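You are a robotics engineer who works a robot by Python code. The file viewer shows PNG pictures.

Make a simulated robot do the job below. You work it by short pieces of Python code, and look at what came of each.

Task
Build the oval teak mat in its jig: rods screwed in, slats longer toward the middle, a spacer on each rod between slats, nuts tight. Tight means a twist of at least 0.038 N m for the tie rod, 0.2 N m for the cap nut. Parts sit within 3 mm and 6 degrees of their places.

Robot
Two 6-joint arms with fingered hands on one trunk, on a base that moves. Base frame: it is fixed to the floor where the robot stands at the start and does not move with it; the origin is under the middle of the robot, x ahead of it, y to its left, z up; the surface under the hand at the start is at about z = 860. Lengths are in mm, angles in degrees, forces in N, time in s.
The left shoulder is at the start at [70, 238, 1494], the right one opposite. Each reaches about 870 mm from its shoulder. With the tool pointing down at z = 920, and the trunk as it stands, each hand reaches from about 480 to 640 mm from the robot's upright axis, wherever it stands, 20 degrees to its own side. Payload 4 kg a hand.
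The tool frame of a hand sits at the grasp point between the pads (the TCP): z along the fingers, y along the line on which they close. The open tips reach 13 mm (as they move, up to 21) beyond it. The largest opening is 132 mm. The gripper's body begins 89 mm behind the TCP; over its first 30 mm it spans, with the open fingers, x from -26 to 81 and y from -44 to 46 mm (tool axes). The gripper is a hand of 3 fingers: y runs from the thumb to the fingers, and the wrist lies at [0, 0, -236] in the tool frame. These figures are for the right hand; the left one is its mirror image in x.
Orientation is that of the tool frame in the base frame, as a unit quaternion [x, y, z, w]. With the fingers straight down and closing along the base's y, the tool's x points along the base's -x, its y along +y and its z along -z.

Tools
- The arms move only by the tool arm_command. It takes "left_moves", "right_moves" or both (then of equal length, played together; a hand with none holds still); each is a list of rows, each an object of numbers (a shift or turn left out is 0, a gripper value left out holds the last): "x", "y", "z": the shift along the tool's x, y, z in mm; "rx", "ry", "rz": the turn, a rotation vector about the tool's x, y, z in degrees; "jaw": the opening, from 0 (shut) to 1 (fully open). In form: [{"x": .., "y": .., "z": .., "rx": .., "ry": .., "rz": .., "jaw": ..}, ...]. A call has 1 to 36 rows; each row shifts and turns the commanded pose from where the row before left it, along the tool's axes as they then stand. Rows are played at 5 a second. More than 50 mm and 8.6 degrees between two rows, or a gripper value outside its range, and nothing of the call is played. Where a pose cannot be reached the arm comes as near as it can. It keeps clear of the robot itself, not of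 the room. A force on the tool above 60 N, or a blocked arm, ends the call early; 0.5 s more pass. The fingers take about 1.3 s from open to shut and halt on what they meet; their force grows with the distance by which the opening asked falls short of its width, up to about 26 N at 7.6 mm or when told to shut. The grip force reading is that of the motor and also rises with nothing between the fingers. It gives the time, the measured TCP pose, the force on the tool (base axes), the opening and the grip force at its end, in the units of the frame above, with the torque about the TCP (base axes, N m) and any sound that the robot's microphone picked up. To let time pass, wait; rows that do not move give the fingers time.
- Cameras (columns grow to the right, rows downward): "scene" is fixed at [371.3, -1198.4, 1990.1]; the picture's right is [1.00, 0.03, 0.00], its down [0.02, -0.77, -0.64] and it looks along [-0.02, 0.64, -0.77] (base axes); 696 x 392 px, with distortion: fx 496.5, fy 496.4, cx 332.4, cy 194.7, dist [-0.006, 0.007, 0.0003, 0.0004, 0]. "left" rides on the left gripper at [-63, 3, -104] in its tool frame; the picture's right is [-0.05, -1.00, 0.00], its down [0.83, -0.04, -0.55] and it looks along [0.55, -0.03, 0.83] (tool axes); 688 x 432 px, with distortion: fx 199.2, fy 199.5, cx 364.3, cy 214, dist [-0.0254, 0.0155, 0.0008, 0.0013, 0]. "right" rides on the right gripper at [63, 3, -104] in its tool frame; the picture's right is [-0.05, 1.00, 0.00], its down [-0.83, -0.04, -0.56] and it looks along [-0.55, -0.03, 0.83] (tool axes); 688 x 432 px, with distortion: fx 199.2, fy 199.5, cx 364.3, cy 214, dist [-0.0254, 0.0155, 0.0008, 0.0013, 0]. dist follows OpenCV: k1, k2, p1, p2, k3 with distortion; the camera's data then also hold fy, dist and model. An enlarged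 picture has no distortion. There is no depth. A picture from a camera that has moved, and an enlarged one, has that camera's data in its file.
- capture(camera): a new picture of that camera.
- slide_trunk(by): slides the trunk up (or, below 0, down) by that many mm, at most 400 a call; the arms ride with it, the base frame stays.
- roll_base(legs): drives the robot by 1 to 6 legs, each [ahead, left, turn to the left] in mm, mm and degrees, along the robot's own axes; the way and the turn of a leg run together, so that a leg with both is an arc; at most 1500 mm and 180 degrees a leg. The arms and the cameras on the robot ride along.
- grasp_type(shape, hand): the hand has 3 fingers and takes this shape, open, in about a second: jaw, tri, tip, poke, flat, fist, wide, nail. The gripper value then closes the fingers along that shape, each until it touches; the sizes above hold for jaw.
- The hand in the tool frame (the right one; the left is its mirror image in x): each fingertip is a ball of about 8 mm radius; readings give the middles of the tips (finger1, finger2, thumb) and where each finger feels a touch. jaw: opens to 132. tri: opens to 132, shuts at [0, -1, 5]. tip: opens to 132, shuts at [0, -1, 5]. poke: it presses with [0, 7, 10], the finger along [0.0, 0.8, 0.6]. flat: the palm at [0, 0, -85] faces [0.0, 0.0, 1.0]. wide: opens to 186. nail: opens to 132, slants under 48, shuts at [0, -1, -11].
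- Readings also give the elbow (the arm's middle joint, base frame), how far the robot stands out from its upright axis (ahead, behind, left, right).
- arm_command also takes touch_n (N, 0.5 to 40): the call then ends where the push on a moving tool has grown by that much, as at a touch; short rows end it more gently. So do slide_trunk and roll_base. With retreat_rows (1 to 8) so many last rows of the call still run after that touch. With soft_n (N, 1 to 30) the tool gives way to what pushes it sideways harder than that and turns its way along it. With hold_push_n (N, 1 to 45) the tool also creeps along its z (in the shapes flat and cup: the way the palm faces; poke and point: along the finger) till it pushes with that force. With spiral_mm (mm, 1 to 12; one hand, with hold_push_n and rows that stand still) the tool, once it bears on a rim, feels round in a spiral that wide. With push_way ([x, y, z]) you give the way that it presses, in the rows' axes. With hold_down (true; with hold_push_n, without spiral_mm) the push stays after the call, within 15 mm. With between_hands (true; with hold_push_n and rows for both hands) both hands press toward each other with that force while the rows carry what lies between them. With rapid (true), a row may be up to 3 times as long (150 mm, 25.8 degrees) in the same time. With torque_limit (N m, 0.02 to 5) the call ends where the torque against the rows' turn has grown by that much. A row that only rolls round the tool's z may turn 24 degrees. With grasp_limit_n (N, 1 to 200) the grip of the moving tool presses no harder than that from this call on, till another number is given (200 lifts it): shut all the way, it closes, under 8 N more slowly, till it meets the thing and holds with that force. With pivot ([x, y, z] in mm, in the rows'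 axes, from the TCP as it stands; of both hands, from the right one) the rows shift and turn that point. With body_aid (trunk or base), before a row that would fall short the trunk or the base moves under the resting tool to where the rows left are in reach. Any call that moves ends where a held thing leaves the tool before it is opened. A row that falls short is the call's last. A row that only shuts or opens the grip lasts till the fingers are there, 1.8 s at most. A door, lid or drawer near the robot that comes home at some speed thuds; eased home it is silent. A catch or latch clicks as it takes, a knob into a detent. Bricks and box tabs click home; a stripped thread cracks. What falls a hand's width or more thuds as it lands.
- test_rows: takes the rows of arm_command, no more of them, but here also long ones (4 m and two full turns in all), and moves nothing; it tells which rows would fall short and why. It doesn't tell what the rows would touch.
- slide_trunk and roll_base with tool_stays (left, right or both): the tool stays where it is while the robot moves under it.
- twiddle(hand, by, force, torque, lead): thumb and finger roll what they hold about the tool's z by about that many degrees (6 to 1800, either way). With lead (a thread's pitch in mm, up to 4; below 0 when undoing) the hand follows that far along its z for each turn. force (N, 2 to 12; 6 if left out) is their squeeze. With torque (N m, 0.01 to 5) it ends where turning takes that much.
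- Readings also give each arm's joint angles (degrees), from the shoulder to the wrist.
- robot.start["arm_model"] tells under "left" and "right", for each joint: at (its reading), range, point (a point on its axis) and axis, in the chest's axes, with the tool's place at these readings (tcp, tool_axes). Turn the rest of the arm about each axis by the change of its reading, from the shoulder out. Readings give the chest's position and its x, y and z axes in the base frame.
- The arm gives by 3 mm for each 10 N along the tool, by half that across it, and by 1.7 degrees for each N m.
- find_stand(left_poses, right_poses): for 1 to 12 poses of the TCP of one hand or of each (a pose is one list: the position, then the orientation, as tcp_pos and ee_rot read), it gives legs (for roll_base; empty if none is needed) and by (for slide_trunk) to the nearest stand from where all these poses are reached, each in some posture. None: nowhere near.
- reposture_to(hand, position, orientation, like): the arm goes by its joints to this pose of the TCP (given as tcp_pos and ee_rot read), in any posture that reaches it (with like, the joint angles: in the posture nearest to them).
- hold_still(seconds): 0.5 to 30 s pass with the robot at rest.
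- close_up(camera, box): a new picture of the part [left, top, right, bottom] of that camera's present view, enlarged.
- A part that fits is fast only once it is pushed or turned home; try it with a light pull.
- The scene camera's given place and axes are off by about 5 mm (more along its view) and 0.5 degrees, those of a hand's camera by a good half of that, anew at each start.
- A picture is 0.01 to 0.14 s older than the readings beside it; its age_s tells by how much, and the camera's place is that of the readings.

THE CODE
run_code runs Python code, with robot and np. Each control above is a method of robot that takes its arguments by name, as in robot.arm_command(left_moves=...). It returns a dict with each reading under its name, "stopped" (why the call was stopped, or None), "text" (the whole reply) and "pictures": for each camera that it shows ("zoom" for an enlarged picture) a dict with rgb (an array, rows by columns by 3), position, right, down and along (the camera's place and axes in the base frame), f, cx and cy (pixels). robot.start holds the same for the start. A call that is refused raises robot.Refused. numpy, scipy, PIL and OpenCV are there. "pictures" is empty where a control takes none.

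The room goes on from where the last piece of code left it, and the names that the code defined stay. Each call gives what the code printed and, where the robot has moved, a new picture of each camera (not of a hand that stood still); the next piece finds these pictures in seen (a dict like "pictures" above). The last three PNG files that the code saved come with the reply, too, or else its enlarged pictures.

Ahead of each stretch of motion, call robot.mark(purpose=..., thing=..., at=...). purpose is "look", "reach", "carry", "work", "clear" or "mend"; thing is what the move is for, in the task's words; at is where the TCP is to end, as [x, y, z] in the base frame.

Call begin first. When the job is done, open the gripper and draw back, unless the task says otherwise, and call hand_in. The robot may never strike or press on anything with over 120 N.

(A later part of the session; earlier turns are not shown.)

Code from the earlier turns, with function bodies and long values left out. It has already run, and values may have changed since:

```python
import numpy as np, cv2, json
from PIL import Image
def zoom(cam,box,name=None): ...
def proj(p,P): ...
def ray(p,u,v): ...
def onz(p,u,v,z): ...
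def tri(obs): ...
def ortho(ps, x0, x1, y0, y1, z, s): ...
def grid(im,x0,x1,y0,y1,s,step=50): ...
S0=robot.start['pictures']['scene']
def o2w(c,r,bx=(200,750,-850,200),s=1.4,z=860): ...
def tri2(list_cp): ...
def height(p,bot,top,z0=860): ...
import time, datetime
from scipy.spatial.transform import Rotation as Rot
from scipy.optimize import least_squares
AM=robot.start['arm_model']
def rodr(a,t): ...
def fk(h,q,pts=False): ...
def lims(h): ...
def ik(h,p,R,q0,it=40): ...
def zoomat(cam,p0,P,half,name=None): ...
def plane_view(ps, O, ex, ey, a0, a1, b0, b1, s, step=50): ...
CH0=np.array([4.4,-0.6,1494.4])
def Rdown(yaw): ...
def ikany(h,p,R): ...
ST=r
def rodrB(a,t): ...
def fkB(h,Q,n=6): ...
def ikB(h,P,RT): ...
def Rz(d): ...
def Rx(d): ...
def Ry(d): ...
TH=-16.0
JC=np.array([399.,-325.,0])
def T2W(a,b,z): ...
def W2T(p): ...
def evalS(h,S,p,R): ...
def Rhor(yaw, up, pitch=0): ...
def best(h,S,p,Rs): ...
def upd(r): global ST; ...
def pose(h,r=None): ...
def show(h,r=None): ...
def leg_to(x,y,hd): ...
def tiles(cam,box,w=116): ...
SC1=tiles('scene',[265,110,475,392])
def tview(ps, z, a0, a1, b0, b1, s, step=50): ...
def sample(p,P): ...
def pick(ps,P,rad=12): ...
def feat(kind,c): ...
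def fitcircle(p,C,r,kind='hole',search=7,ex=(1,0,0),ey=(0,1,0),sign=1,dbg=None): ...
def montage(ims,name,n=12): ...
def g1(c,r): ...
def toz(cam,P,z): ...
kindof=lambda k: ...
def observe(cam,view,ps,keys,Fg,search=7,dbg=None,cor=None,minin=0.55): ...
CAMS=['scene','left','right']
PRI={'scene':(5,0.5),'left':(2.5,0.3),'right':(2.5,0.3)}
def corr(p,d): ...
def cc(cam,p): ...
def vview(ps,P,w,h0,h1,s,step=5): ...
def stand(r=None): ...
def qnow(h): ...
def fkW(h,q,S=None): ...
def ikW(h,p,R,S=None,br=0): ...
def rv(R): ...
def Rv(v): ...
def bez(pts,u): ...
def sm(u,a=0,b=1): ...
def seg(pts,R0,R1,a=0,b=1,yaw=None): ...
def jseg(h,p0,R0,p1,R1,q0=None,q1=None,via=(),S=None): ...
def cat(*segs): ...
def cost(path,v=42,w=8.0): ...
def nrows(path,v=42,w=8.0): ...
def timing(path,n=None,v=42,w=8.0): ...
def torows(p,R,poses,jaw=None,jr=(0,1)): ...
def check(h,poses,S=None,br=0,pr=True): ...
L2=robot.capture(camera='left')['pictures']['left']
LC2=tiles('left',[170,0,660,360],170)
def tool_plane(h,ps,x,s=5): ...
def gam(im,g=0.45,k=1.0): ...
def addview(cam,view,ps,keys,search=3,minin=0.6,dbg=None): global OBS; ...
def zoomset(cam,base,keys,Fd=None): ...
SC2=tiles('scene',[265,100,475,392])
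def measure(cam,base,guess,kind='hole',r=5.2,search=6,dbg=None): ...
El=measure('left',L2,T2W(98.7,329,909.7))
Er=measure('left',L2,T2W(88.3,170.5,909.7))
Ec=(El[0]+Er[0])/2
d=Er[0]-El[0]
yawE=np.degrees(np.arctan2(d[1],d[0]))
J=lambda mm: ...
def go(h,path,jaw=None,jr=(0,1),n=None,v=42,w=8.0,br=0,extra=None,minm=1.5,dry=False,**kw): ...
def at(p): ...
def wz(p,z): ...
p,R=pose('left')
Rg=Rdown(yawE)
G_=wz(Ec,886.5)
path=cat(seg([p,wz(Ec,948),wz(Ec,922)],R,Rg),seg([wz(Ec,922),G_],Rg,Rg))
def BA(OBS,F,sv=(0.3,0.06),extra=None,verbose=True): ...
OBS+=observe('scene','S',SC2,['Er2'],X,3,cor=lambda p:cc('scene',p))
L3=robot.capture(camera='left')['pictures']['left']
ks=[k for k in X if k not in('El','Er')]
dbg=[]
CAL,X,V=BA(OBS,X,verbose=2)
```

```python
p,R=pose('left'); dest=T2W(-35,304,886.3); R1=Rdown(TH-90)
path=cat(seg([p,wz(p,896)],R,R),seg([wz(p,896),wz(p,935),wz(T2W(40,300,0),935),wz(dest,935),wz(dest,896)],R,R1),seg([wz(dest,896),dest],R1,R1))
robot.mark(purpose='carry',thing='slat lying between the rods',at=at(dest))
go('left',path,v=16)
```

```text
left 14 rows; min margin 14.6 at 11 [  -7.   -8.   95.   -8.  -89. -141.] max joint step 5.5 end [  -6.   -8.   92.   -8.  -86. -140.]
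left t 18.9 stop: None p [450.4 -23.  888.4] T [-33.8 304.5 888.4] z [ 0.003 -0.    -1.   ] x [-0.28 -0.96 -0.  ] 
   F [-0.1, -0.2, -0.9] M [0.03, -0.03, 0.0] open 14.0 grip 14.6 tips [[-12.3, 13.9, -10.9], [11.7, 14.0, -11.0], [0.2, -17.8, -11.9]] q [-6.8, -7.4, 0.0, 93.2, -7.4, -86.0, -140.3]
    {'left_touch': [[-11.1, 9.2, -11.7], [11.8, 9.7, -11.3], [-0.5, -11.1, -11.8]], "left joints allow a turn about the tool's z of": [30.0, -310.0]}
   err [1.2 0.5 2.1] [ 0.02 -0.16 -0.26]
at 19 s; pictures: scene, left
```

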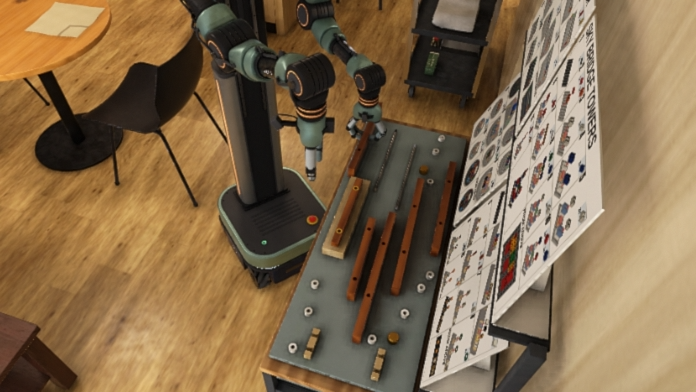

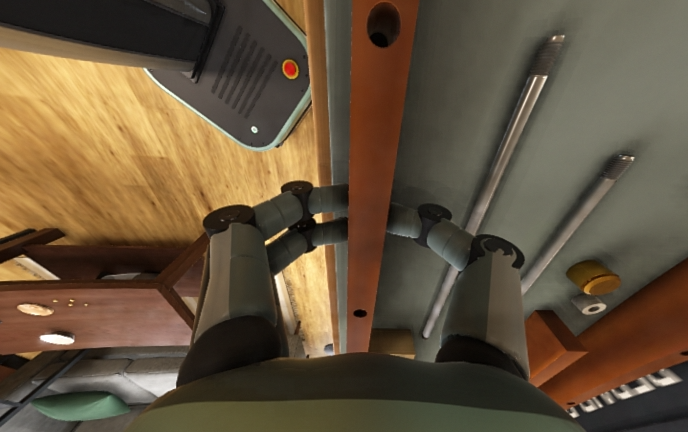

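```python
robot.mark(purpose='carry',thing='slat lying between the rods',at=at(dest))
r=upd(robot.arm_command(left_moves=[{'z':1.5},{'z':1.0},{},{'jaw':J(31)}])); show('left')
p,R=pose('left'); H=T2W(49,254,884)
path=cat(seg([p,wz(p,912)],R,R),seg([wz(p,912),wz(p,932),wz(H,932),wz(H,900)],R,R1),seg([wz(H,900),H],R1,R1))
robot.mark(purpose='reach',thing='tie rod',at=at(wz(H,868)))
go('left',path,jaw=(31,18),jr=(0.5,0.9),v=20)
```

```text
left t 20.7 stop: None p [449.9 -23.4 885.3] T [-34.2 303.9 885.3] z [ 0.003 -0.    -1.   ] x [-0.28 -0.96 -0.  ] 
   F [0.3, 0.4, 1.0] M [0.01, 0.0, 0.01] open 29.1 grip 0.1 tips [[-11.5, 24.0, -10.6], [12.0, 22.6, -10.9], [-0.2, -24.2, -11.3]] q [-6.8, -7.4, 0.0, 92.7, -7.4, -85.5, -140.2]
    {'left_mean force': [0.15, 0.17, 1.39], 'right_mean force': [-0.02, 0.07, 0.0], "left joints allow a turn about the tool's z of": [30.0, -310.0]}
left 10 rows; min margin 14.4 at 1 [  -7.   -9.   96.   -9.  -90. -141.] max joint step 5.8 end [  12.   -4.   71.   -4.  -83. -138.]
left t 23.1 stop: None p [515.3 -95.4 884.4] T [ 48.5 252.8 884.4] z [ 0.003 -0.    -1.   ] x [-0.28 -0.96 -0.  ] 
   F [-0.2, -0.4, -0.5] M [-0.01, 0.0, 0.02] open 19.0 grip 0.1 tips [[-12.3, 15.5, -12.7], [12.5, 15.9, -11.5], [0.1, -16.5, -13.0]] q [11.0, -3.6, 0.0, 72.8, -3.6, -83.4, -138.8]
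    {"left joints allow a turn about the tool's z of": [30.0, -310.0]}
   err [-0.5 -1.2  0.4] [ 0.02 -0.16 -0.26]
at 23 s; pictures: scene, left
```

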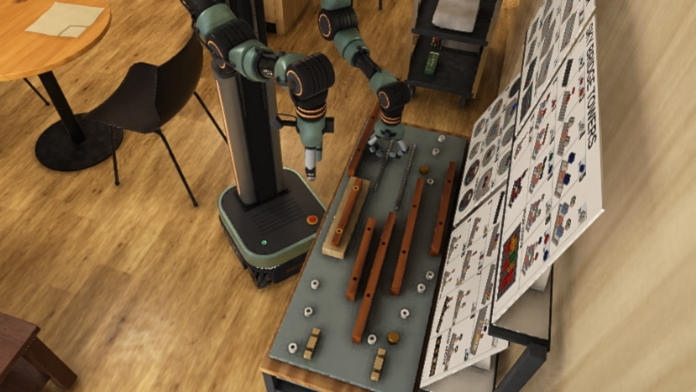

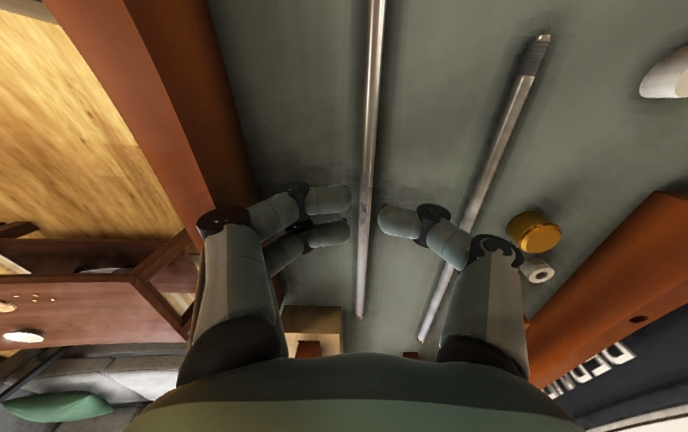

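```python
ZT=869.3
LC4=tiles('left',[310,0,560,345],130)
Image.fromarray(tview([cc('left',p) for p in LC4],ZT+4,20,150,40,380,4,10)).save('h2.png')
```

```text
at 23 s; pictures: h2.png
```

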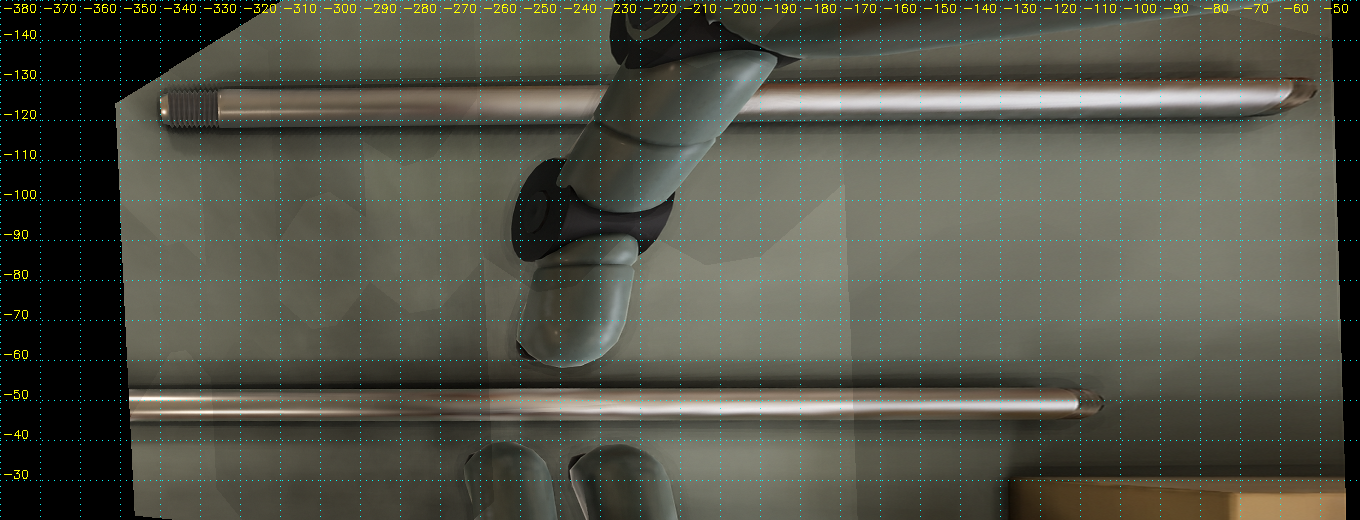

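```python
robot.mark(purpose='reach',thing='tie rod',at=at(wz(H,868)))
r=upd(robot.arm_command(left_moves=[{'z':5,'y':-0.3},{'z':5},{'z':3},{'z':2},{'z':2},{'z':2},{'z':2},{'z':1.5}],touch_n=2.5)); show('left')
```

```text
left t 24.8 stop: stopped in row 6 (left hand): the force on the tool changed by as much as was asked; the commanded pose now lies on the row's line, as far along as the tool got p [516.2 -94.3 869.4] T [ 49.1 254.1 869.4] z [ 0.003 -0.    -1.   ] x [-0.28 -0.96 -0.  ] 
   F [0.2, 0.6, 1.1] M [0.04, 0.04, -0.02] open 18.2 grip 0.1 tips [[-12.5, 16.6, -10.6], [12.5, 15.7, -11.1], [0.0, -18.0, -11.4]] q [11.7, -3.4, 0.0, 69.0, -3.4, -80.4, -138.7]
    {'left_touch': [None, [12.7, 17.1, -3.0], None], "left joints allow a turn about the tool's z of": [30.0, -310.0], 'stopped in row 6 (left hand)': "the force on the tool changed by as much as was asked; the commanded pose now lies on the row's line, as far along as the tool got"}
at 25 s; pictures: scene, left
```

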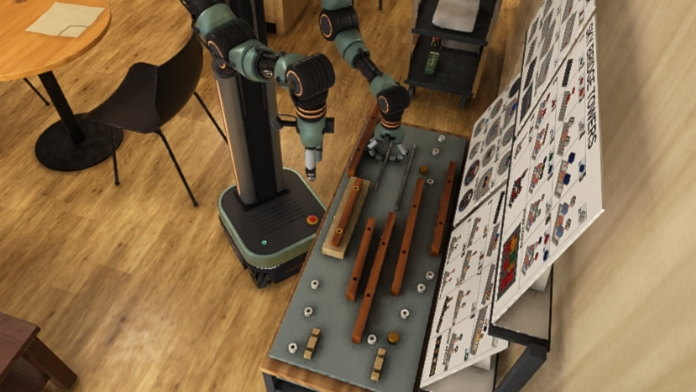

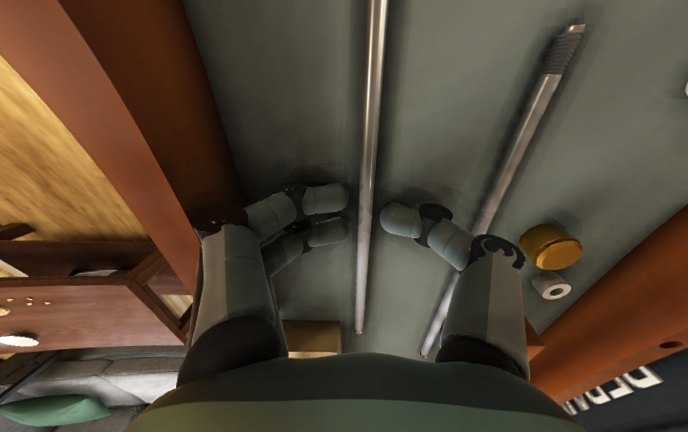

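```python
r=upd(robot.arm_command(left_moves=[{'jaw':0.0},{},{}],grasp_limit_n=5,hold_push_n=3)); show('left')
zoom('left',[300,160,440,250],'h1.png');
```

```text
left t 26.3 stop: None p [516.1 -94.1 869.2] T [ 48.9 254.2 869.2] z [ 0.003 -0.    -1.   ] x [-0.28 -0.96 -0.  ] 
   F [-0.8, 0.2, 2.1] M [-0.02, 0.01, 0.03] open 4.1 grip 5.0 tips [[-12.3, 8.7, -11.4], [12.3, 9.5, -11.1], [0.3, -10.5, -12.1]] q [11.8, -3.3, 0.0, 68.8, -3.3, -80.3, -138.7]
    {'left_mean force': [-1.04, 0.01, 2.75], 'left_touch': [[-12.2, 2.8, -8.1], [11.0, 6.1, -5.9], [-0.2, -3.5, -8.8]], 'right_mean force': [0.04, 0.03, -0.13], "left joints allow a turn about the tool's z of": [30.0, -310.0]}
at 26 s; pictures: scene, left, h1.png
```

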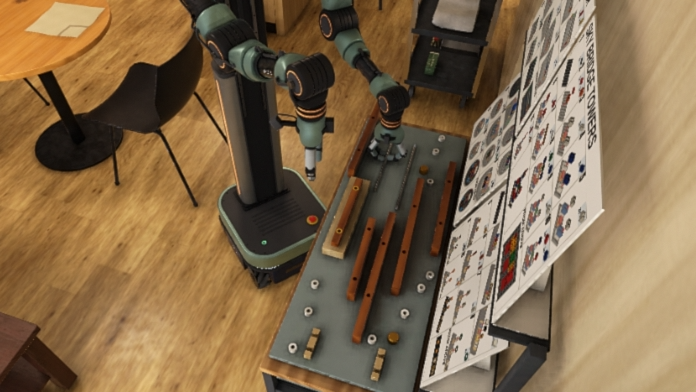

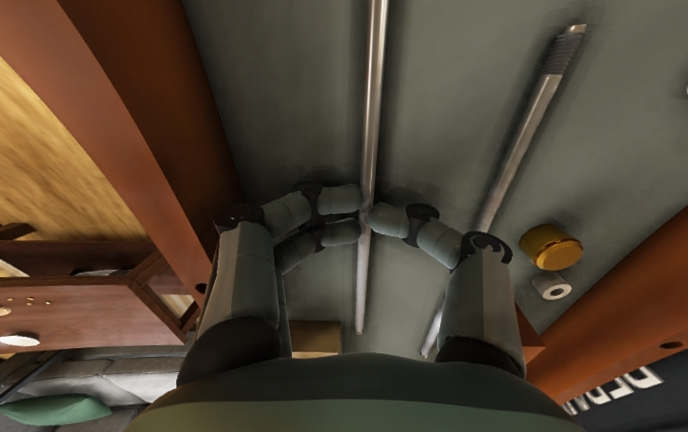

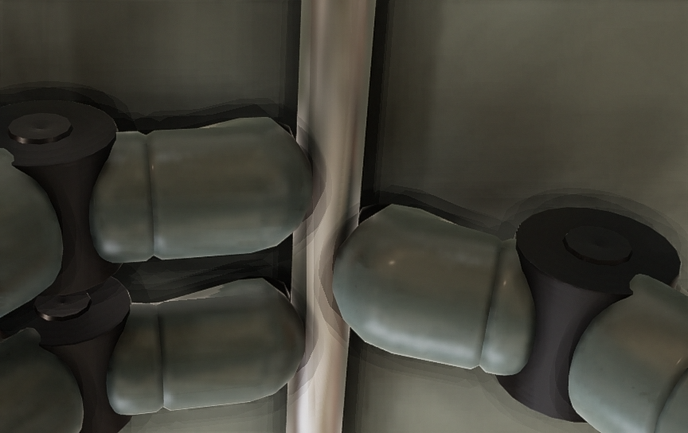

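```python
robot.mark(purpose='carry',thing='tie rod',at=at(wz(X['iR'],1065)))
r=upd(robot.arm_command(left_moves=[{'z':-4},{'z':-8},{'z':-8},{'z':-8},{'z':-5}])); show('left')
zoom('left',[300,160,440,250],'h1.png'); zoomat('scene',cc('scene',S0),pose('left')[0],58,'h2.png');
```

```text
left t 27.8 stop: None p [517.  -95.1 900.6] T [ 50.1 253.5 900.6] z [ 0.003 -0.    -1.   ] x [-0.28 -0.96 -0.  ] 
   F [0.3, -0.2, -1.0] M [0.01, 0.02, -0.06] open 2.9 grip 4.7 tips [[-11.5, 8.4, -11.2], [11.9, 7.7, -10.3], [-0.4, -11.3, -12.0]] q [10.5, -3.6, 0.0, 76.4, -3.6, -86.6, -139.0]
    {'left_touch': [[-12.4, 2.1, -6.0], [11.1, 2.0, -6.1], [2.2, -4.7, -4.8]], "left joints allow a turn about the tool's z of": [30.0, -310.0]}
at 28 s; pictures: scene, left, h1.png, h2.png
```

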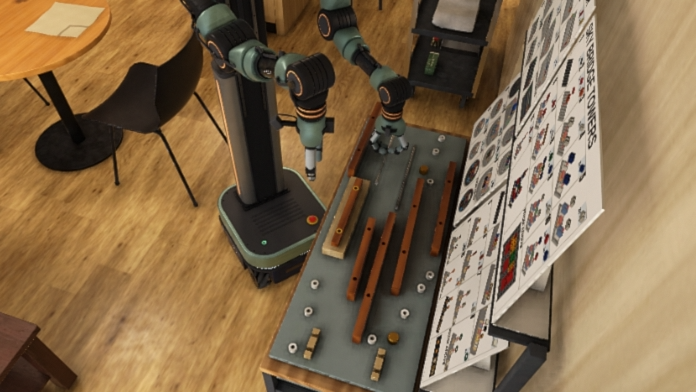

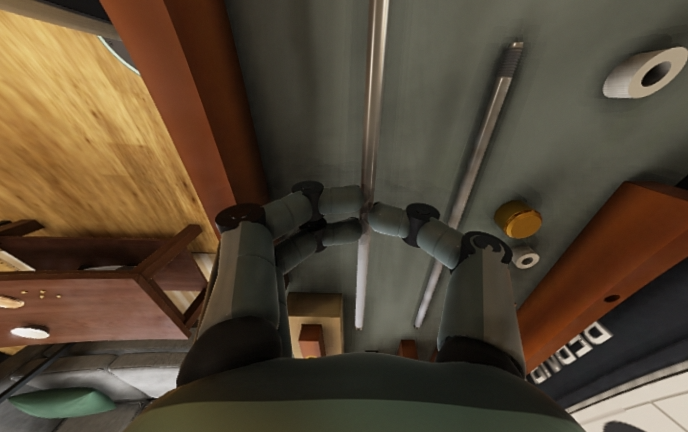

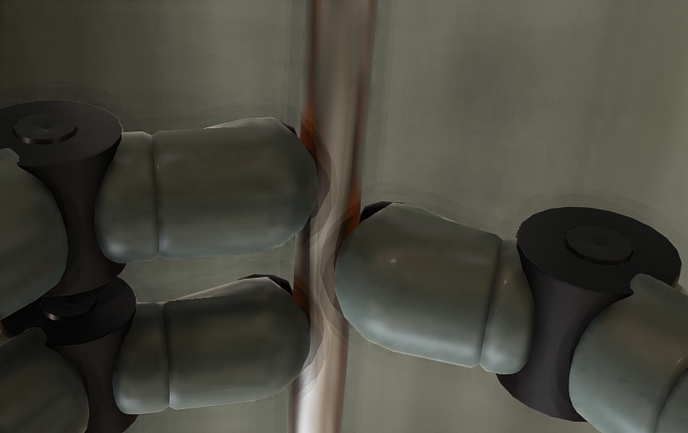

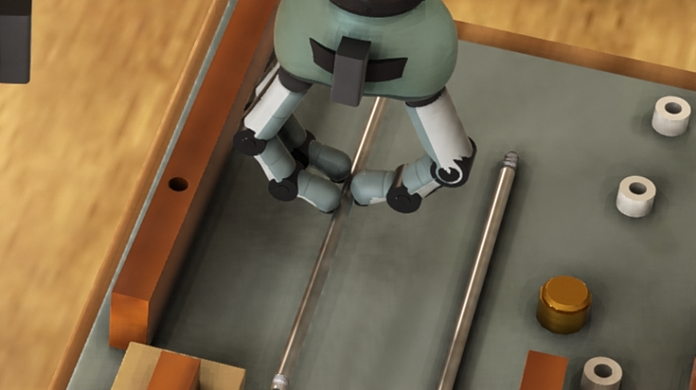

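```python
def snap():
    global B_
    B_={c:robot.capture(camera=c)['pictures'][c] for c in CAMS}; return B_
def zc(cam,P,half=None): return cc(cam,zoomat(cam,cc(cam,B_[cam]),P,half or (58 if cam=='scene' else 57)))
def axis_view(cam,P,ax,l0,l1,w=10,s=10,step=5,ps=None):
    """plane through P containing direction ax, facing the camera; columns along ax"""
    ax=np.asarray(ax,float); ax=ax/np.linalg.norm(ax); ps=ps or [zc(cam,P+ax*(l0+l1)/2)]
    d=P-ps[0]['position']; n=np.cross(d,ax); n/=np.linalg.norm(n)
    return plane_view(ps,P,ax,n,l0,l1,-w,w,s,step),n
snap(); p,R=pose('left'); ims=[]
for cam in CAMS:
    row=[]
    for x in(-138,-50,50,146):
        im,n=axis_view(cam,p+R@[0,-1,-5],R[:,0],x-15,x+15,10,11); row.append(im)
    print(cam,(R.T@n).round(2)); ims.append(np.hstack(row))
Image.fromarray(np.vstack(ims)).save('h1.png')
```

```text
scene [ 0.    0.99 -0.16]
left [-0.    1.    0.06]
right [-0.    0.93  0.37]
at 28 s; pictures: h1.png
```

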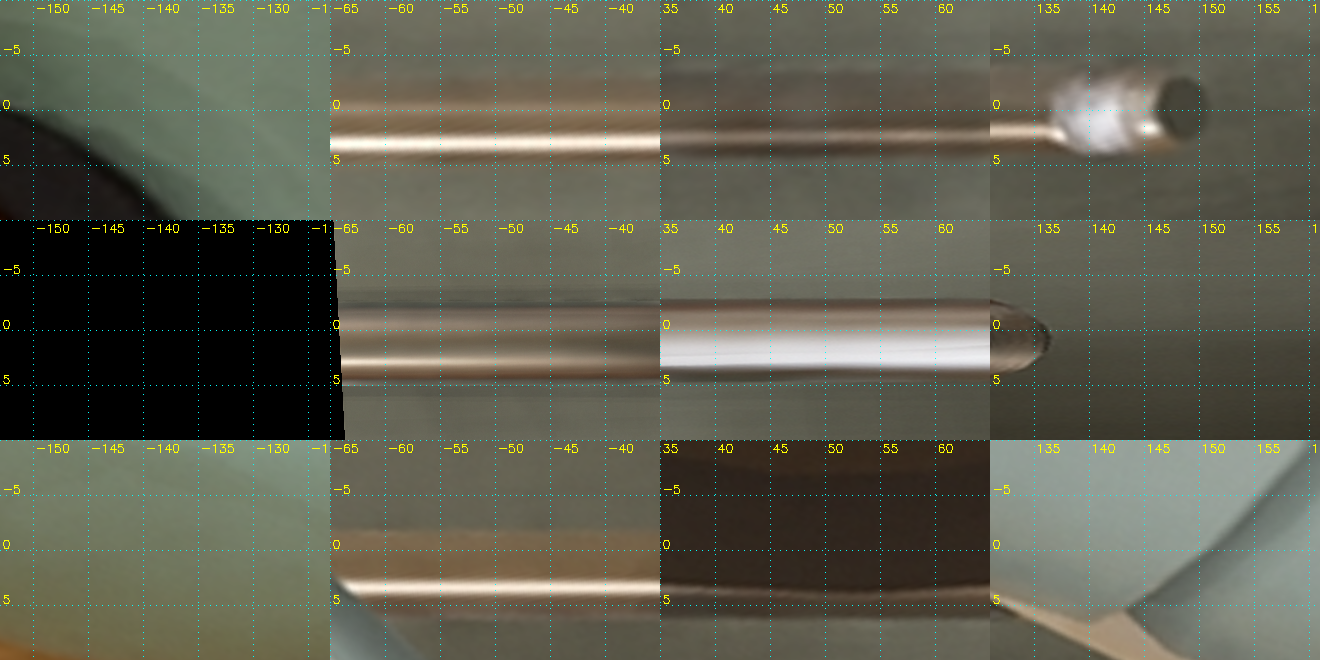

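```python
def rodviews(name):
    snap(); p,R=pose('left'); ims=[]
    for cam in CAMS[:2]:
        ims.append(np.hstack([axis_view(cam,p+R@[0,-1,-5],R[:,0],x-15,x+15,10,11)[0] for x in(-50,0,50,140)]))
    Image.fromarray(np.vstack(ims)).save(name)
rodviews('h1.png')
r=upd(robot.hold_still(seconds=2)); show('left')
rodviews('h2.png')
```

```text
left t 29.8 stop: None p [517.2 -94.7 900.9] T [ 50.1 254.  900.9] z [ 0.003 -0.    -1.   ] x [-0.28 -0.96 -0.  ] 
   F [0.0, -0.2, -1.1] M [0.0, 0.0, -0.03] open 2.0 grip 5.2 tips [[-11.5, 8.4, -11.2], [11.9, 7.7, -10.3], [-0.4, -11.3, -12.0]] q [10.5, -3.6, 0.0, 76.5, -3.6, -86.6, -139.1]
    {'left_mean force': [-0.02, -0.08, -1.0], 'left_touch': [[-12.6, 3.0, -5.5], [9.8, 2.9, -4.2], [1.4, -5.1, -4.6]], 'right_mean force': [-0.01, 0.13, -0.08]}
at 30 s; pictures: scene, h1.png, h2.png
```

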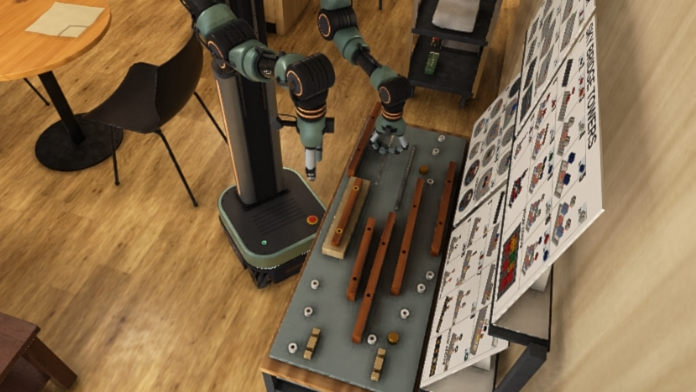

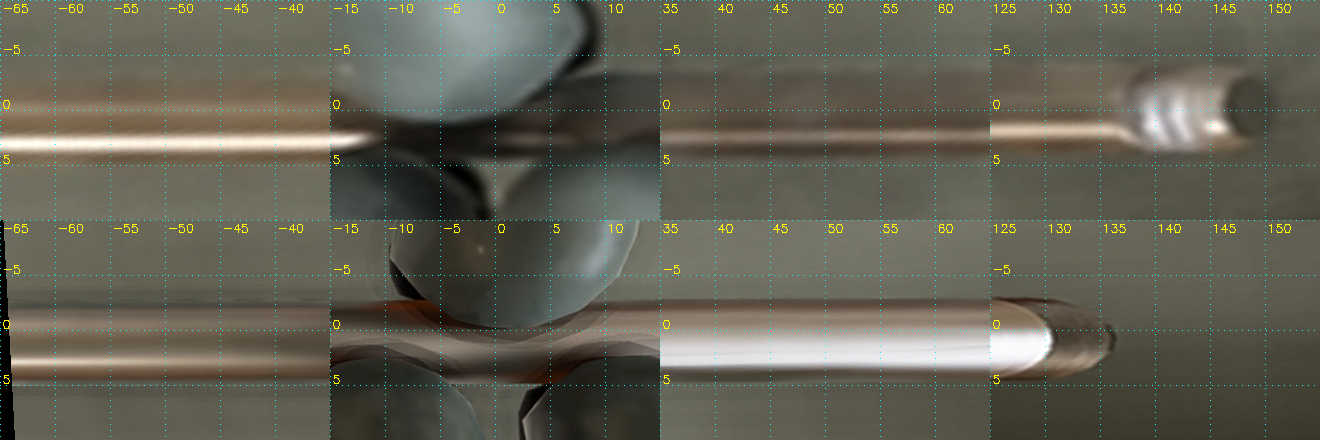

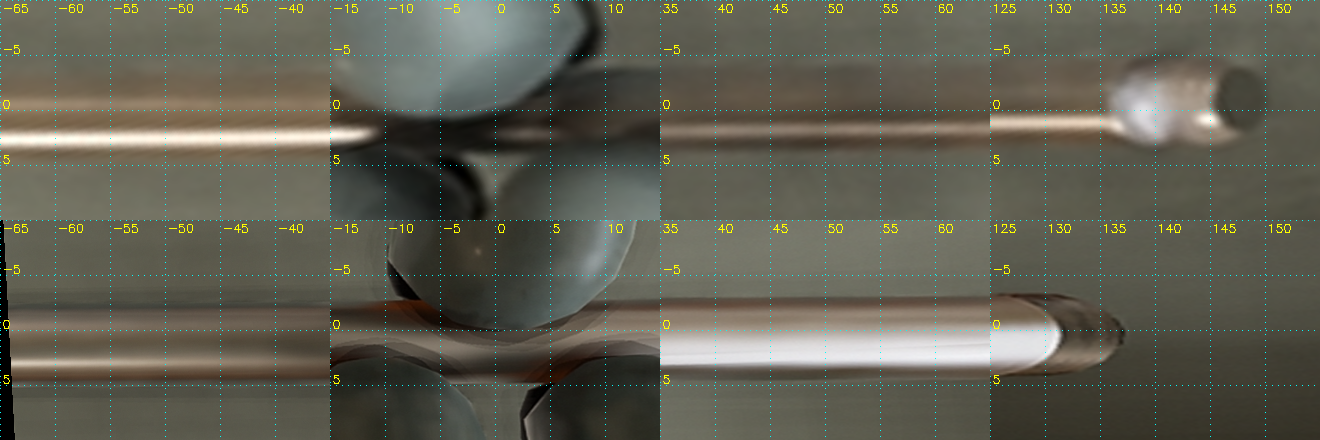

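```python
p,R=pose('left'); RODt=np.array([1.5,0,-1.5])
for yaw in(-100,-95,-90,-85):
    Rh=Rhor(yaw,-1); tgt=wz(X['iR'],916+143+18)-Rh@[0,0,-1.5]; print(yaw,ikW('left',tgt,Rh),ikW('left',tgt-[0,0,30],Rh)[1])
Rh=Rhor(-92,-1); tgt=wz(X['iR'],916+143+18)-Rh@[0,0,-1.5]
p1=wz(p,935); q0=ikW('left',p1,R)[0]; q1=ikW('left',tgt,Rh)[0]
qv=ikW('left',T2W(70,230,1080),R)[0]; print(q0,qv,q1)
via=q0*0.6+q1*0.4; via[:3]=qv[:3]
path=cat(seg([p,p1],R,R),jseg('left',p1,R,tgt,Rh,via=[via]))
ps=timing(path,v=35,w=7.0); q,m=check('left',ps)
for (a,b),qq in zip(ps,q): print(W2T(a).round(0),W2T(a+b[:,0]*143).round(0),W2T(a-b[:,0]*143).round(0),qq.round(0))
print(robot.test_rows(left_moves=torows(p,R,ps))['text'])
```

```text
-100 (array([ 23.83002711, -16.56415269,  41.56750582, 106.94292827, -37.1946842 , -39.62366987]), np.float64(6.435847308524071)) 1.2173494148794912
-95 (array([ 21.09258281, -18.51750529,  44.6652754 , 110.58186686, -32.49325759, -44.09774064]), np.float64(4.482494713863286)) 4.826128890263172
-90 (array([ 19.07352105, -20.5255682 ,  46.3989375 , 116.89226025, -28.3446569 , -51.45518573]), np.float64(2.474431796759628)) 4.13439957604783
-85 (array([ 17.71961994, -22.53527653,  46.93124631, 126.71101353, -25.11717822, -62.36195777]), np.float64(0.4647234674662073)) 2.300380643450037
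[  10.45195686   -4.4980121    82.29232596   -4.60754983  -92.79425178 -139.36572873] [  20.14394994   -6.53738892   95.62259305   -7.01363282 -115.75112437 -140.75804378] [ 19.80019563 -19.71901052  45.85540756 113.99249635 -29.91900717 -48.12251551]
left 34 rows; min margin 3.3 at 33 [ 20. -20.  46. 114. -30. -48.] max joint step 4.5 end [ 20. -20.  46. 114. -30. -48.]
[ 50. 254. 915.] [ 49. 111. 915.] [ 51. 397. 915.] [  11.   -4.   78.   -4.  -89. -139.]
[ 51. 248. 938.] [ 52. 105. 941.] [ 50. 391. 935.] [  11.   -5.   83.   -4.  -92. -139.]
[ 55. 219. 951.] [ 63.  77. 970.] [ 46. 361. 933.] [  11.   -5.   84.    1.  -90. -135.]
[ 56. 191. 966.] [ 73.  53. 999.] [ 40. 329. 933.] [  12.   -5.   84.    5.  -88. -132.]
[ 56. 164. 981.] [  82.   31. 1028.] [ 31. 297. 935.] [  13.   -5.   85.    9.  -85. -129.]
[ 55. 138. 997.] [  89.   12. 1055.] [ 20. 264. 938.] [  14.   -6.   85.   14.  -83. -125.]
[  52.  114. 1013.] [  96.   -4. 1081.] [  8. 231. 945.] [  14.   -6.   85.   18.  -81. -122.]
[  48.   91. 1029.] [ 102.  -17. 1105.] [ -6. 199. 953.] [  15.   -6.   85.   23.  -78. -118.]
[  44.   70. 1045.] [ 108.  -28. 1126.] [-21. 169. 964.] [  16.   -7.   84.   27.  -76. -115.]
[  39.   51. 1060.] [ 114.  -37. 1144.] [-36. 140. 977.] [  16.   -7.   84.   32.  -74. -112.]
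[  34.   34. 1075.] [ 120.  -44. 1159.] [-52. 113. 992.] [  16.   -8.   83.   36.  -71. -108.]
[  29.   19. 1089.] [ 126.  -50. 1170.] [ -67.   88. 1009.] [  17.   -8.   82.   40.  -69. -105.]
[  25.    5. 1103.] [ 131.  -54. 1178.] [ -81.   65. 1027.] [  17.   -9.   81.   44.  -67. -102.]
[  21.   -7. 1115.] [ 136.  -58. 1182.] [ -94.   44. 1047.] [ 18.  -9.  80.  48. -65. -99.]
[  18.  -18. 1126.] [ 141.  -61. 1184.] [-106.   25. 1067.] [ 18. -10.  79.  52. -63. -96.]
[  15.  -28. 1135.] [ 145.  -64. 1182.] [-115.    9. 1089.] [ 18. -10.  77.  56. -61. -93.]
[  13.  -36. 1144.] [ 149.  -66. 1178.] [-123.   -6. 1110.] [ 18. -11.  76.  60. -59. -90.]
[  11.  -44. 1151.] [ 151.  -68. 1171.] [-128.  -19. 1131.] [ 19. -11.  74.  64. -57. -87.]
[  11.  -51. 1157.] [ 152.  -70. 1162.] [-131.  -31. 1151.] [ 19. -12.  73.  67. -55. -84.]
[  10.  -57. 1161.] [ 152.  -73. 1151.] [-132.  -41. 1171.] [ 19. -12.  71.  71. -53. -81.]
[  10.  -62. 1164.] [ 150.  -75. 1138.] [-130.  -50. 1189.] [ 19. -13.  69.  75. -51. -78.]
[  11.  -67. 1165.] [ 147.  -77. 1124.] [-126.  -57. 1206.] [ 19. -14.  68.  78. -49. -76.]
[  11.  -72. 1164.] [ 143.  -79. 1108.] [-120.  -64. 1220.] [ 19. -14.  66.  82. -47. -73.]
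[  12.  -76. 1162.] [ 136.  -81. 1092.] [-112.  -70. 1233.] [ 19. -15.  64.  85. -45. -70.]
[  13.  -79. 1159.] [ 128.  -84. 1074.] [-102.  -75. 1243.] [ 20. -15.  62.  88. -44. -68.]
[  13.  -82. 1154.] [ 118.  -86. 1056.] [ -91.  -79. 1251.] [ 20. -16.  60.  92. -42. -65.]
[  14.  -85. 1147.] [ 106.  -88. 1038.] [ -79.  -83. 1256.] [ 20. -16.  58.  95. -40. -63.]
[  14.  -88. 1139.] [  93.  -90. 1020.] [ -66.  -86. 1258.] [ 20. -17.  56.  98. -38. -60.]
[  13.  -90. 1129.] [  78.  -91. 1001.] [ -52.  -89. 1256.] [ 20. -17.  54. 101. -37. -58.]
[  11.  -92. 1118.] [ 61. -93. 984.] [ -38.  -91. 1252.] [ 20. -18.  52. 105. -35. -55.]
[   9.  -93. 1105.] [ 42. -94. 966.] [ -24.  -93. 1244.] [ 20. -19.  50. 108. -33. -53.]
[   6.  -94. 1092.] [ 23. -94. 950.] [ -11.  -94. 1234.] [ 20. -19.  48. 111. -32. -51.]
[   3.  -94. 1082.] [  9. -94. 939.] [  -2.  -94. 1225.] [ 20. -20.  47. 113. -30. -49.]
[   2.  -95. 1077.] [  2. -95. 934.] [   2.  -95. 1220.] [ 20. -20.  46. 114. -30. -48.]
left hand would fall short: row 17, 18, 19, 20, 21 (row 17: the arm would meet the robot's body; short by 12.0 mm and 7.0 degrees; the last pose is in reach with the trunk moved by -800.0 mm; with body_aid the robot looks for a place from which the rows are in reach)
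left fingertips at the last pose, as now bent (base frame): [[383.0, -406.0, 1090.0], [383.0, -406.0, 1066.0], [364.0, -404.0, 1078.0]]
at 30 s; pictures: scene
```

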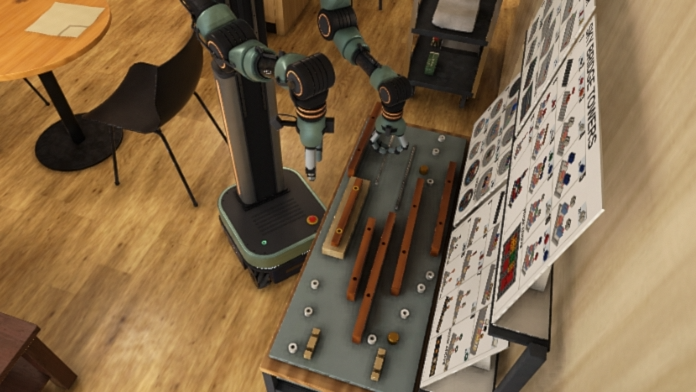

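```python
from scipy.optimize import minimize
def fkWB(h,Q,S):
    m=AM[h]; R,t,PP,AX=fkB(h,Q); T=R@np.array(m['tcp'])+t; RT=R@np.array(m['tool_axes']).T; Rb=Rz(S[2]); o=np.array([S[0],S[1],S[3]])
    return (T+CH0)@Rb.T+o,Rb@RT,(PP+CH0)@Rb.T+o
def handpts(h):
    s=1 if h=='right' else -1
    return np.array([[0,0,0,16],[0,45,-35,28],[0,-45,-35,22],[0,25,-105,34],[0,-25,-105,34],[s*66,0,-108,24],[-s*32,0,-120,18],[0,0,-160,36],[0,0,-200,40],[0,0,-236,56]],float)
def armspheres(h,T,RT,PP,held=None):
    hp=handpts(h); hp=hp if held is None else np.vstack([hp,held])
    C=T[:,None]+np.einsum('nij,kj->nki',RT,hp[:,:3]); r=hp[:,3]
    f=np.array([0,0.25,0.5,0.75])[None,:,None]; C2=PP[:,2][:,None]*(1-f)+PP[:,4][:,None]*f
    return np.concatenate([C,C2],1),np.r_[r,[60,52,46,48]]
def other_spheres(h,S=None):
    S=stand() if S is None else S; T,RT,PP=fkWB(h,qnow(h)[None],S); C,r=armspheres(h,T,RT,PP); return np.c_[C[0],r]
def rodspheres(P,z0=914,z1=1192): return np.array([[P[0],P[1],z,6] for z in np.arange(z0,z1+1,(z1-z0)/12)])
def plan(h,p0,R0,p1,R1,held=None,obst=None,floor=922,clear=15,q0=None,q1=None,S=None,nc=3,init=None,wrot=2.0,jm=5,ends=(0.08,0.92),stack=None):
    S=stand() if S is None else S
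    q0=ikW(h,p0,R0,S)[0] if q0 is None else q0; q1=ikW(h,p1,R1,S)[0] if q1 is None else q1
    L=lims(h).astype(float).copy(); L[2,0]=16; lo=np.minimum(L[:,0]+jm,np.minimum(q0,q1)); hi=np.maximum(L[:,1]-jm,np.maximum(q0,q1))
    u=np.linspace(0,1,33); Bm=np.stack([bez(np.eye(nc+2)[:,[i]],u)[:,0] for i in range(nc+2)],1)
    wt=np.clip(np.minimum(u/ends[0],(1-u)/(1-ends[1])),0,1)[:,None]
    def f(x,info=False):
        Q=Bm@np.vstack([q0,x.reshape(nc,6),q1]); T,RT,PP=fkWB(h,Q,S); C,r=armspheres(h,T,RT,PP,held)
        dp=np.diff(T,axis=0); dr=np.diff(RT,axis=0).reshape(-1,9)*(57.3/1.414); dq=np.diff(Q,axis=0)
        res=[dp.ravel()*0.1,dr.ravel()*0.1*wrot,dq.ravel()*0.05,np.diff(dp,axis=0).ravel()*0.3]
        res+=[np.maximum(0,lo-Q).ravel()*3,np.maximum(0,Q-hi).ravel()*3]
        CT=(C-JC)@Rz(TH); over=1/(1+np.exp(-(CT[...,0]+r+75)/5))
        dfl=C[...,2]-r-floor; res.append((np.maximum(0,-dfl)*over*wt).ravel()*1.0)
        dbk=(285+np.maximum(0,C[...,2]-950)*0.2)-CT[...,0]-r; res.append((np.maximum(0,-dbk)*wt).ravel())
        dmin=99
        if obst is not None:
            D=(np.linalg.norm(C[:,:,None]-obst[None,None,:,:3],axis=-1)-r[None,:,None]-obst[None,None,:,3]).min(2); dmin=D[2:-2].min()
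            res.append((np.maximum(0,clear-D)*wt).ravel()*1.0)
        if info: return dict(len=np.linalg.norm(dp,axis=1).sum().round(),rot=np.linalg.norm(dr,axis=1).sum().round(),floor=np.where(over>.5,dfl,99)[3:-3].min().round(1),back=dbk.min().round(),obst=round(dmin,1),zmax=T[:,2].max().round())
        return np.concatenate(res)
    x0=np.array([q0+(q1-q0)*(i+1)/(nc+1) for i in range(nc)]).ravel() if init is None else np.ravel(init)
    s=least_squares(f,x0,max_nfev=60); print('plan',f(s.x,True))
    return jseg(h,p0,R0,p1,R1,q0,q1,via=list(s.x.reshape(nc,6)),S=S)
HELDROD=np.array([[x,0,-1,5] for x in np.linspace(-140,143,11)])
Rh=Rhor(-95,-1); tgt=wz(X['iR'],916+143+18)-Rh@[0,0,-1.5]
p1=wz(p,925); t=time.time()
pa=plan('left',p1,R,tgt,Rh,held=HELDROD,obst=other_spheres('right'),floor=928,clear=30); print(time.time()-t)
path=cat(seg([p,p1],R,R),pa)
ps=timing(path,v=35,w=7.0); q,m=check('left',ps)
for (a,b),qq in list(zip(ps,q))[::2]: print(W2T(a).round(0),W2T(a+b[:,0]*143).round(0),W2T(a-b[:,0]*143).round(0),qq.round(0))
print(robot.test_rows(left_moves=torows(p,R,ps))['text'])
```

```text
plan {'len': np.float64(394.0), 'rot': np.float64(189.0), 'floor': np.float64(-0.0), 'back': np.float64(104.0), 'obst': np.float64(29.9), 'zmax': np.float64(1077.0)}
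3.7879068851470947
left 30 rows; min margin 4.5 at 29 [ 21. -19.  45. 111. -32. -44.] max joint step 6.1 end [ 21. -19.  45. 111. -32. -44.]
[ 50. 254. 915.] [ 49. 111. 915.] [ 51. 397. 915.] [  11.   -4.   78.   -4.  -89. -139.]
[ 47. 236. 950.] [ 68.  94. 956.] [ 27. 377. 945.] [  14.   -3.   80.    2.  -97. -131.]
[ 44. 210. 976.] [ 90.  74. 983.] [ -2. 345. 970.] [  19.   -1.   77.   13. -101. -119.]
[ 41. 183. 994.] [110.  58. 996.] [-27. 308. 991.] [  24.    0.   70.   24. -102. -108.]
[  38.  158. 1005.] [125.  45. 998.] [ -50.  270. 1013.] [  28.    2.   63.   34. -100.  -98.]
[  33.  133. 1015.] [136.  35. 994.] [ -69.  230. 1035.] [ 31.   3.  56.  44. -97. -90.]
[  29.  109. 1023.] [141.  28. 986.] [ -83.  190. 1060.] [ 33.   3.  49.  53. -93. -83.]
[  26.   85. 1032.] [142.  21. 977.] [ -89.  149. 1087.] [ 34.   3.  44.  62. -88. -76.]
[  24.   62. 1040.] [137.  14. 966.] [ -89.  109. 1114.] [ 34.   2.  40.  71. -83. -70.]
[  22.   38. 1047.] [126.   5. 954.] [ -81.   71. 1140.] [ 33.   1.  38.  79. -78. -65.]
[  21.   14. 1054.] [110.  -8. 944.] [ -68.   36. 1164.] [ 31.  -1.  37.  87. -71. -59.]
[  18.  -11. 1061.] [ 88. -24. 937.] [ -52.    3. 1185.] [ 29.  -4.  38.  95. -64. -54.]
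[  14.  -37. 1068.] [ 62. -45. 933.] [ -34.  -28. 1202.] [ 26.  -7.  39. 102. -56. -50.]
[   9.  -65. 1074.] [ 33. -70. 933.] [ -15.  -60. 1215.] [ 23. -12.  42. 107. -45. -47.]
[   3.  -89. 1077.] [  7. -91. 934.] [  -1.  -88. 1220.] [ 21. -17.  44. 110. -35. -44.]
left hand would fall short: row 27, 28, 29, 30 (row 27: the arm would meet the robot's body; short by 6.0 mm and 3.0 degrees; the last pose is in reach with the trunk moved by -750.0 mm; with body_aid the robot looks for a place from which the rows are in reach)
left fingertips at the last pose, as now bent (base frame): [[384.0, -406.0, 1090.0], [384.0, -406.0, 1066.0], [365.0, -403.0, 1078.0]]
at 30 s; pictures: scene
```

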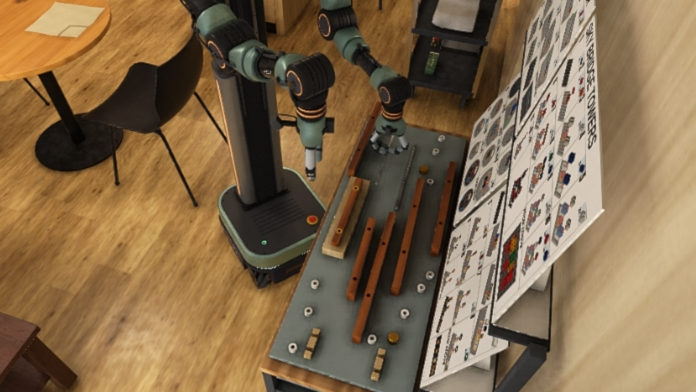

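```python
rowsL=torows(p,R,ps); n=len(rowsL)
print('right away:',robot.test_rows(left_moves=rowsL,right_moves=[{'x':4,'y':-3}]*n)['text'].split('\n')[0])
for yaw in(-100,-97,-92,-89):
    Rh=Rhor(yaw,-1); tg=wz(X['iR'],916+143+18)-Rh@[0,0,-1.5]
    pa=plan('left',p1,R,tg,Rh,held=HELDROD,obst=other_spheres('right'),floor=928,clear=30)
    ps2=timing(cat(seg([p,p1],R,R),pa),v=35,w=7.0)
    print(yaw,robot.test_rows(left_moves=torows(p,R,ps2))['text'].split('\n')[0])
```

```text
right away: left hand would fall short: row 27, 28, 29, 30 (row 27: the arm would meet the robot's body; short by 6.0 mm and 3.0 degrees; the last pose is in reach with the trunk moved by -750.0 mm; with body_aid the robot looks for a place from which the rows are in reach)
plan {'len': np.float64(395.0), 'rot': np.float64(185.0), 'floor': np.float64(-0.0), 'back': np.float64(101.0), 'obst': np.float64(29.9), 'zmax': np.float64(1077.0)}
-100 left hand would fall short: row 28, 29, 30 (row 28: the arm would meet the robot's body; short by 10.0 mm and 4.0 degrees; the last pose is in reach with the trunk moved by -700.0 mm; with body_aid the robot looks for a place from which the rows are in reach)
plan {'len': np.float64(394.0), 'rot': np.float64(187.0), 'floor': np.float64(-0.0), 'back': np.float64(103.0), 'obst': np.float64(29.9), 'zmax': np.float64(1077.0)}
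-97 left hand would fall short: row 28, 29, 30 (row 28: the arm would meet the robot's body; short by 15.0 mm and 7.0 degrees; the last pose is in reach with the trunk moved by -750.0 mm; with body_aid the robot looks for a place from which the rows are in reach)
plan {'len': np.float64(407.0), 'rot': np.float64(211.0), 'floor': np.float64(0.2), 'back': np.float64(116.0), 'obst': np.float64(30.0), 'zmax': np.float64(1077.0)}
-92 left hand would fall short: row 22, 23, 24, 25, 26, 27, 28, 29, 30, 31, 32, 33 (row 22: the arm would meet the robot's body; short by 7.0 mm and 4.0 degrees; the last pose is in reach with the trunk moved by -800.0 mm; with body_aid the robot looks for a place from which the rows are in reach)
plan {'len': np.float64(394.0), 'rot': np.float64(193.0), 'floor': np.float64(0.0), 'back': np.float64(111.0), 'obst': np.float64(29.9), 'zmax': np.float64(1077.0)}
-89 left hand would fall short: row 27, 28, 29, 30, 31 (row 27: the arm would meet the robot's body; short by 7.0 mm and 3.0 degrees; the last pose is in reach with the trunk moved by -800.0 mm; with body_aid the robot looks for a place from which the rows are in reach)
at 30 s; pictures: scene
```

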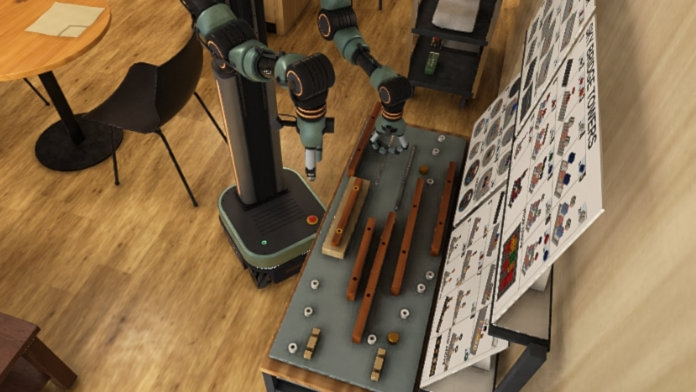

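```python
def testq(h,qs):
    p,R=pose(h); q0=ikW(h,p,R)[0]; Q=[]
    for q in qs:
        q=np.array(q,float); k=int(np.ceil(np.abs(q-q0).max()/25)); Q+=[q0+(q-q0)*(i+1)/k for i in range(k)] ; q0=q
    rows=torows(p,R,[fkW(h,q) for q in Q]); t=robot.test_rows(**{h+'_moves':rows})['text'].split('\n')[0]; return t,Q
import re
t0=time.time()
for h in('left','right'):
    for j1 in((0,20,35,50,65) if h=='left' else (40,57,70)):
        p,R=pose(h); q0=ikW(h,p,R)[0]
        base=np.array([j1,0,45,0,-80,-120.]); k=4
        Q=[q0+(base-q0)*(i+1)/k for i in range(k)]+[base+[0,-d,0,0,0,0] for d in range(6,23,1)]
        t=robot.test_rows(**{h+'_moves':torows(p,R,[fkW(h,q) for q in Q])})['text'].split('\n')[0]
        m=re.search(r'\(row (\d+): ([^;]*);',t); print(h,j1,(Q[int(m.group(1))-1].round(),m.group(2)) if m else t[:60])
print(time.time()-t0)
```

```text
left 0 (array([   0.,  -11.,   45.,    0.,  -80., -120.]), "the arm would meet the robot's body")
left 20 (array([  20.,  -11.,   45.,    0.,  -80., -120.]), "the arm would meet the robot's body")
left 35 (array([  35.,  -16.,   45.,    0.,  -80., -120.]), "the arm would meet the robot's body")
left 50 (array([  50.,  -20.,   45.,    0.,  -80., -120.]), "the arm would meet the robot's body")
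left 65 every row is in reach
right 40 (array([  40.,  -16.,   45.,    0.,  -80., -120.]), "the arm would meet the robot's body")
right 57 (array([  57.,  -20.,   45.,    0.,  -80., -120.]), "the arm would meet the robot's body")
right 70 every row is in reach
9.71819806098938
at 30 s; pictures: scene
```

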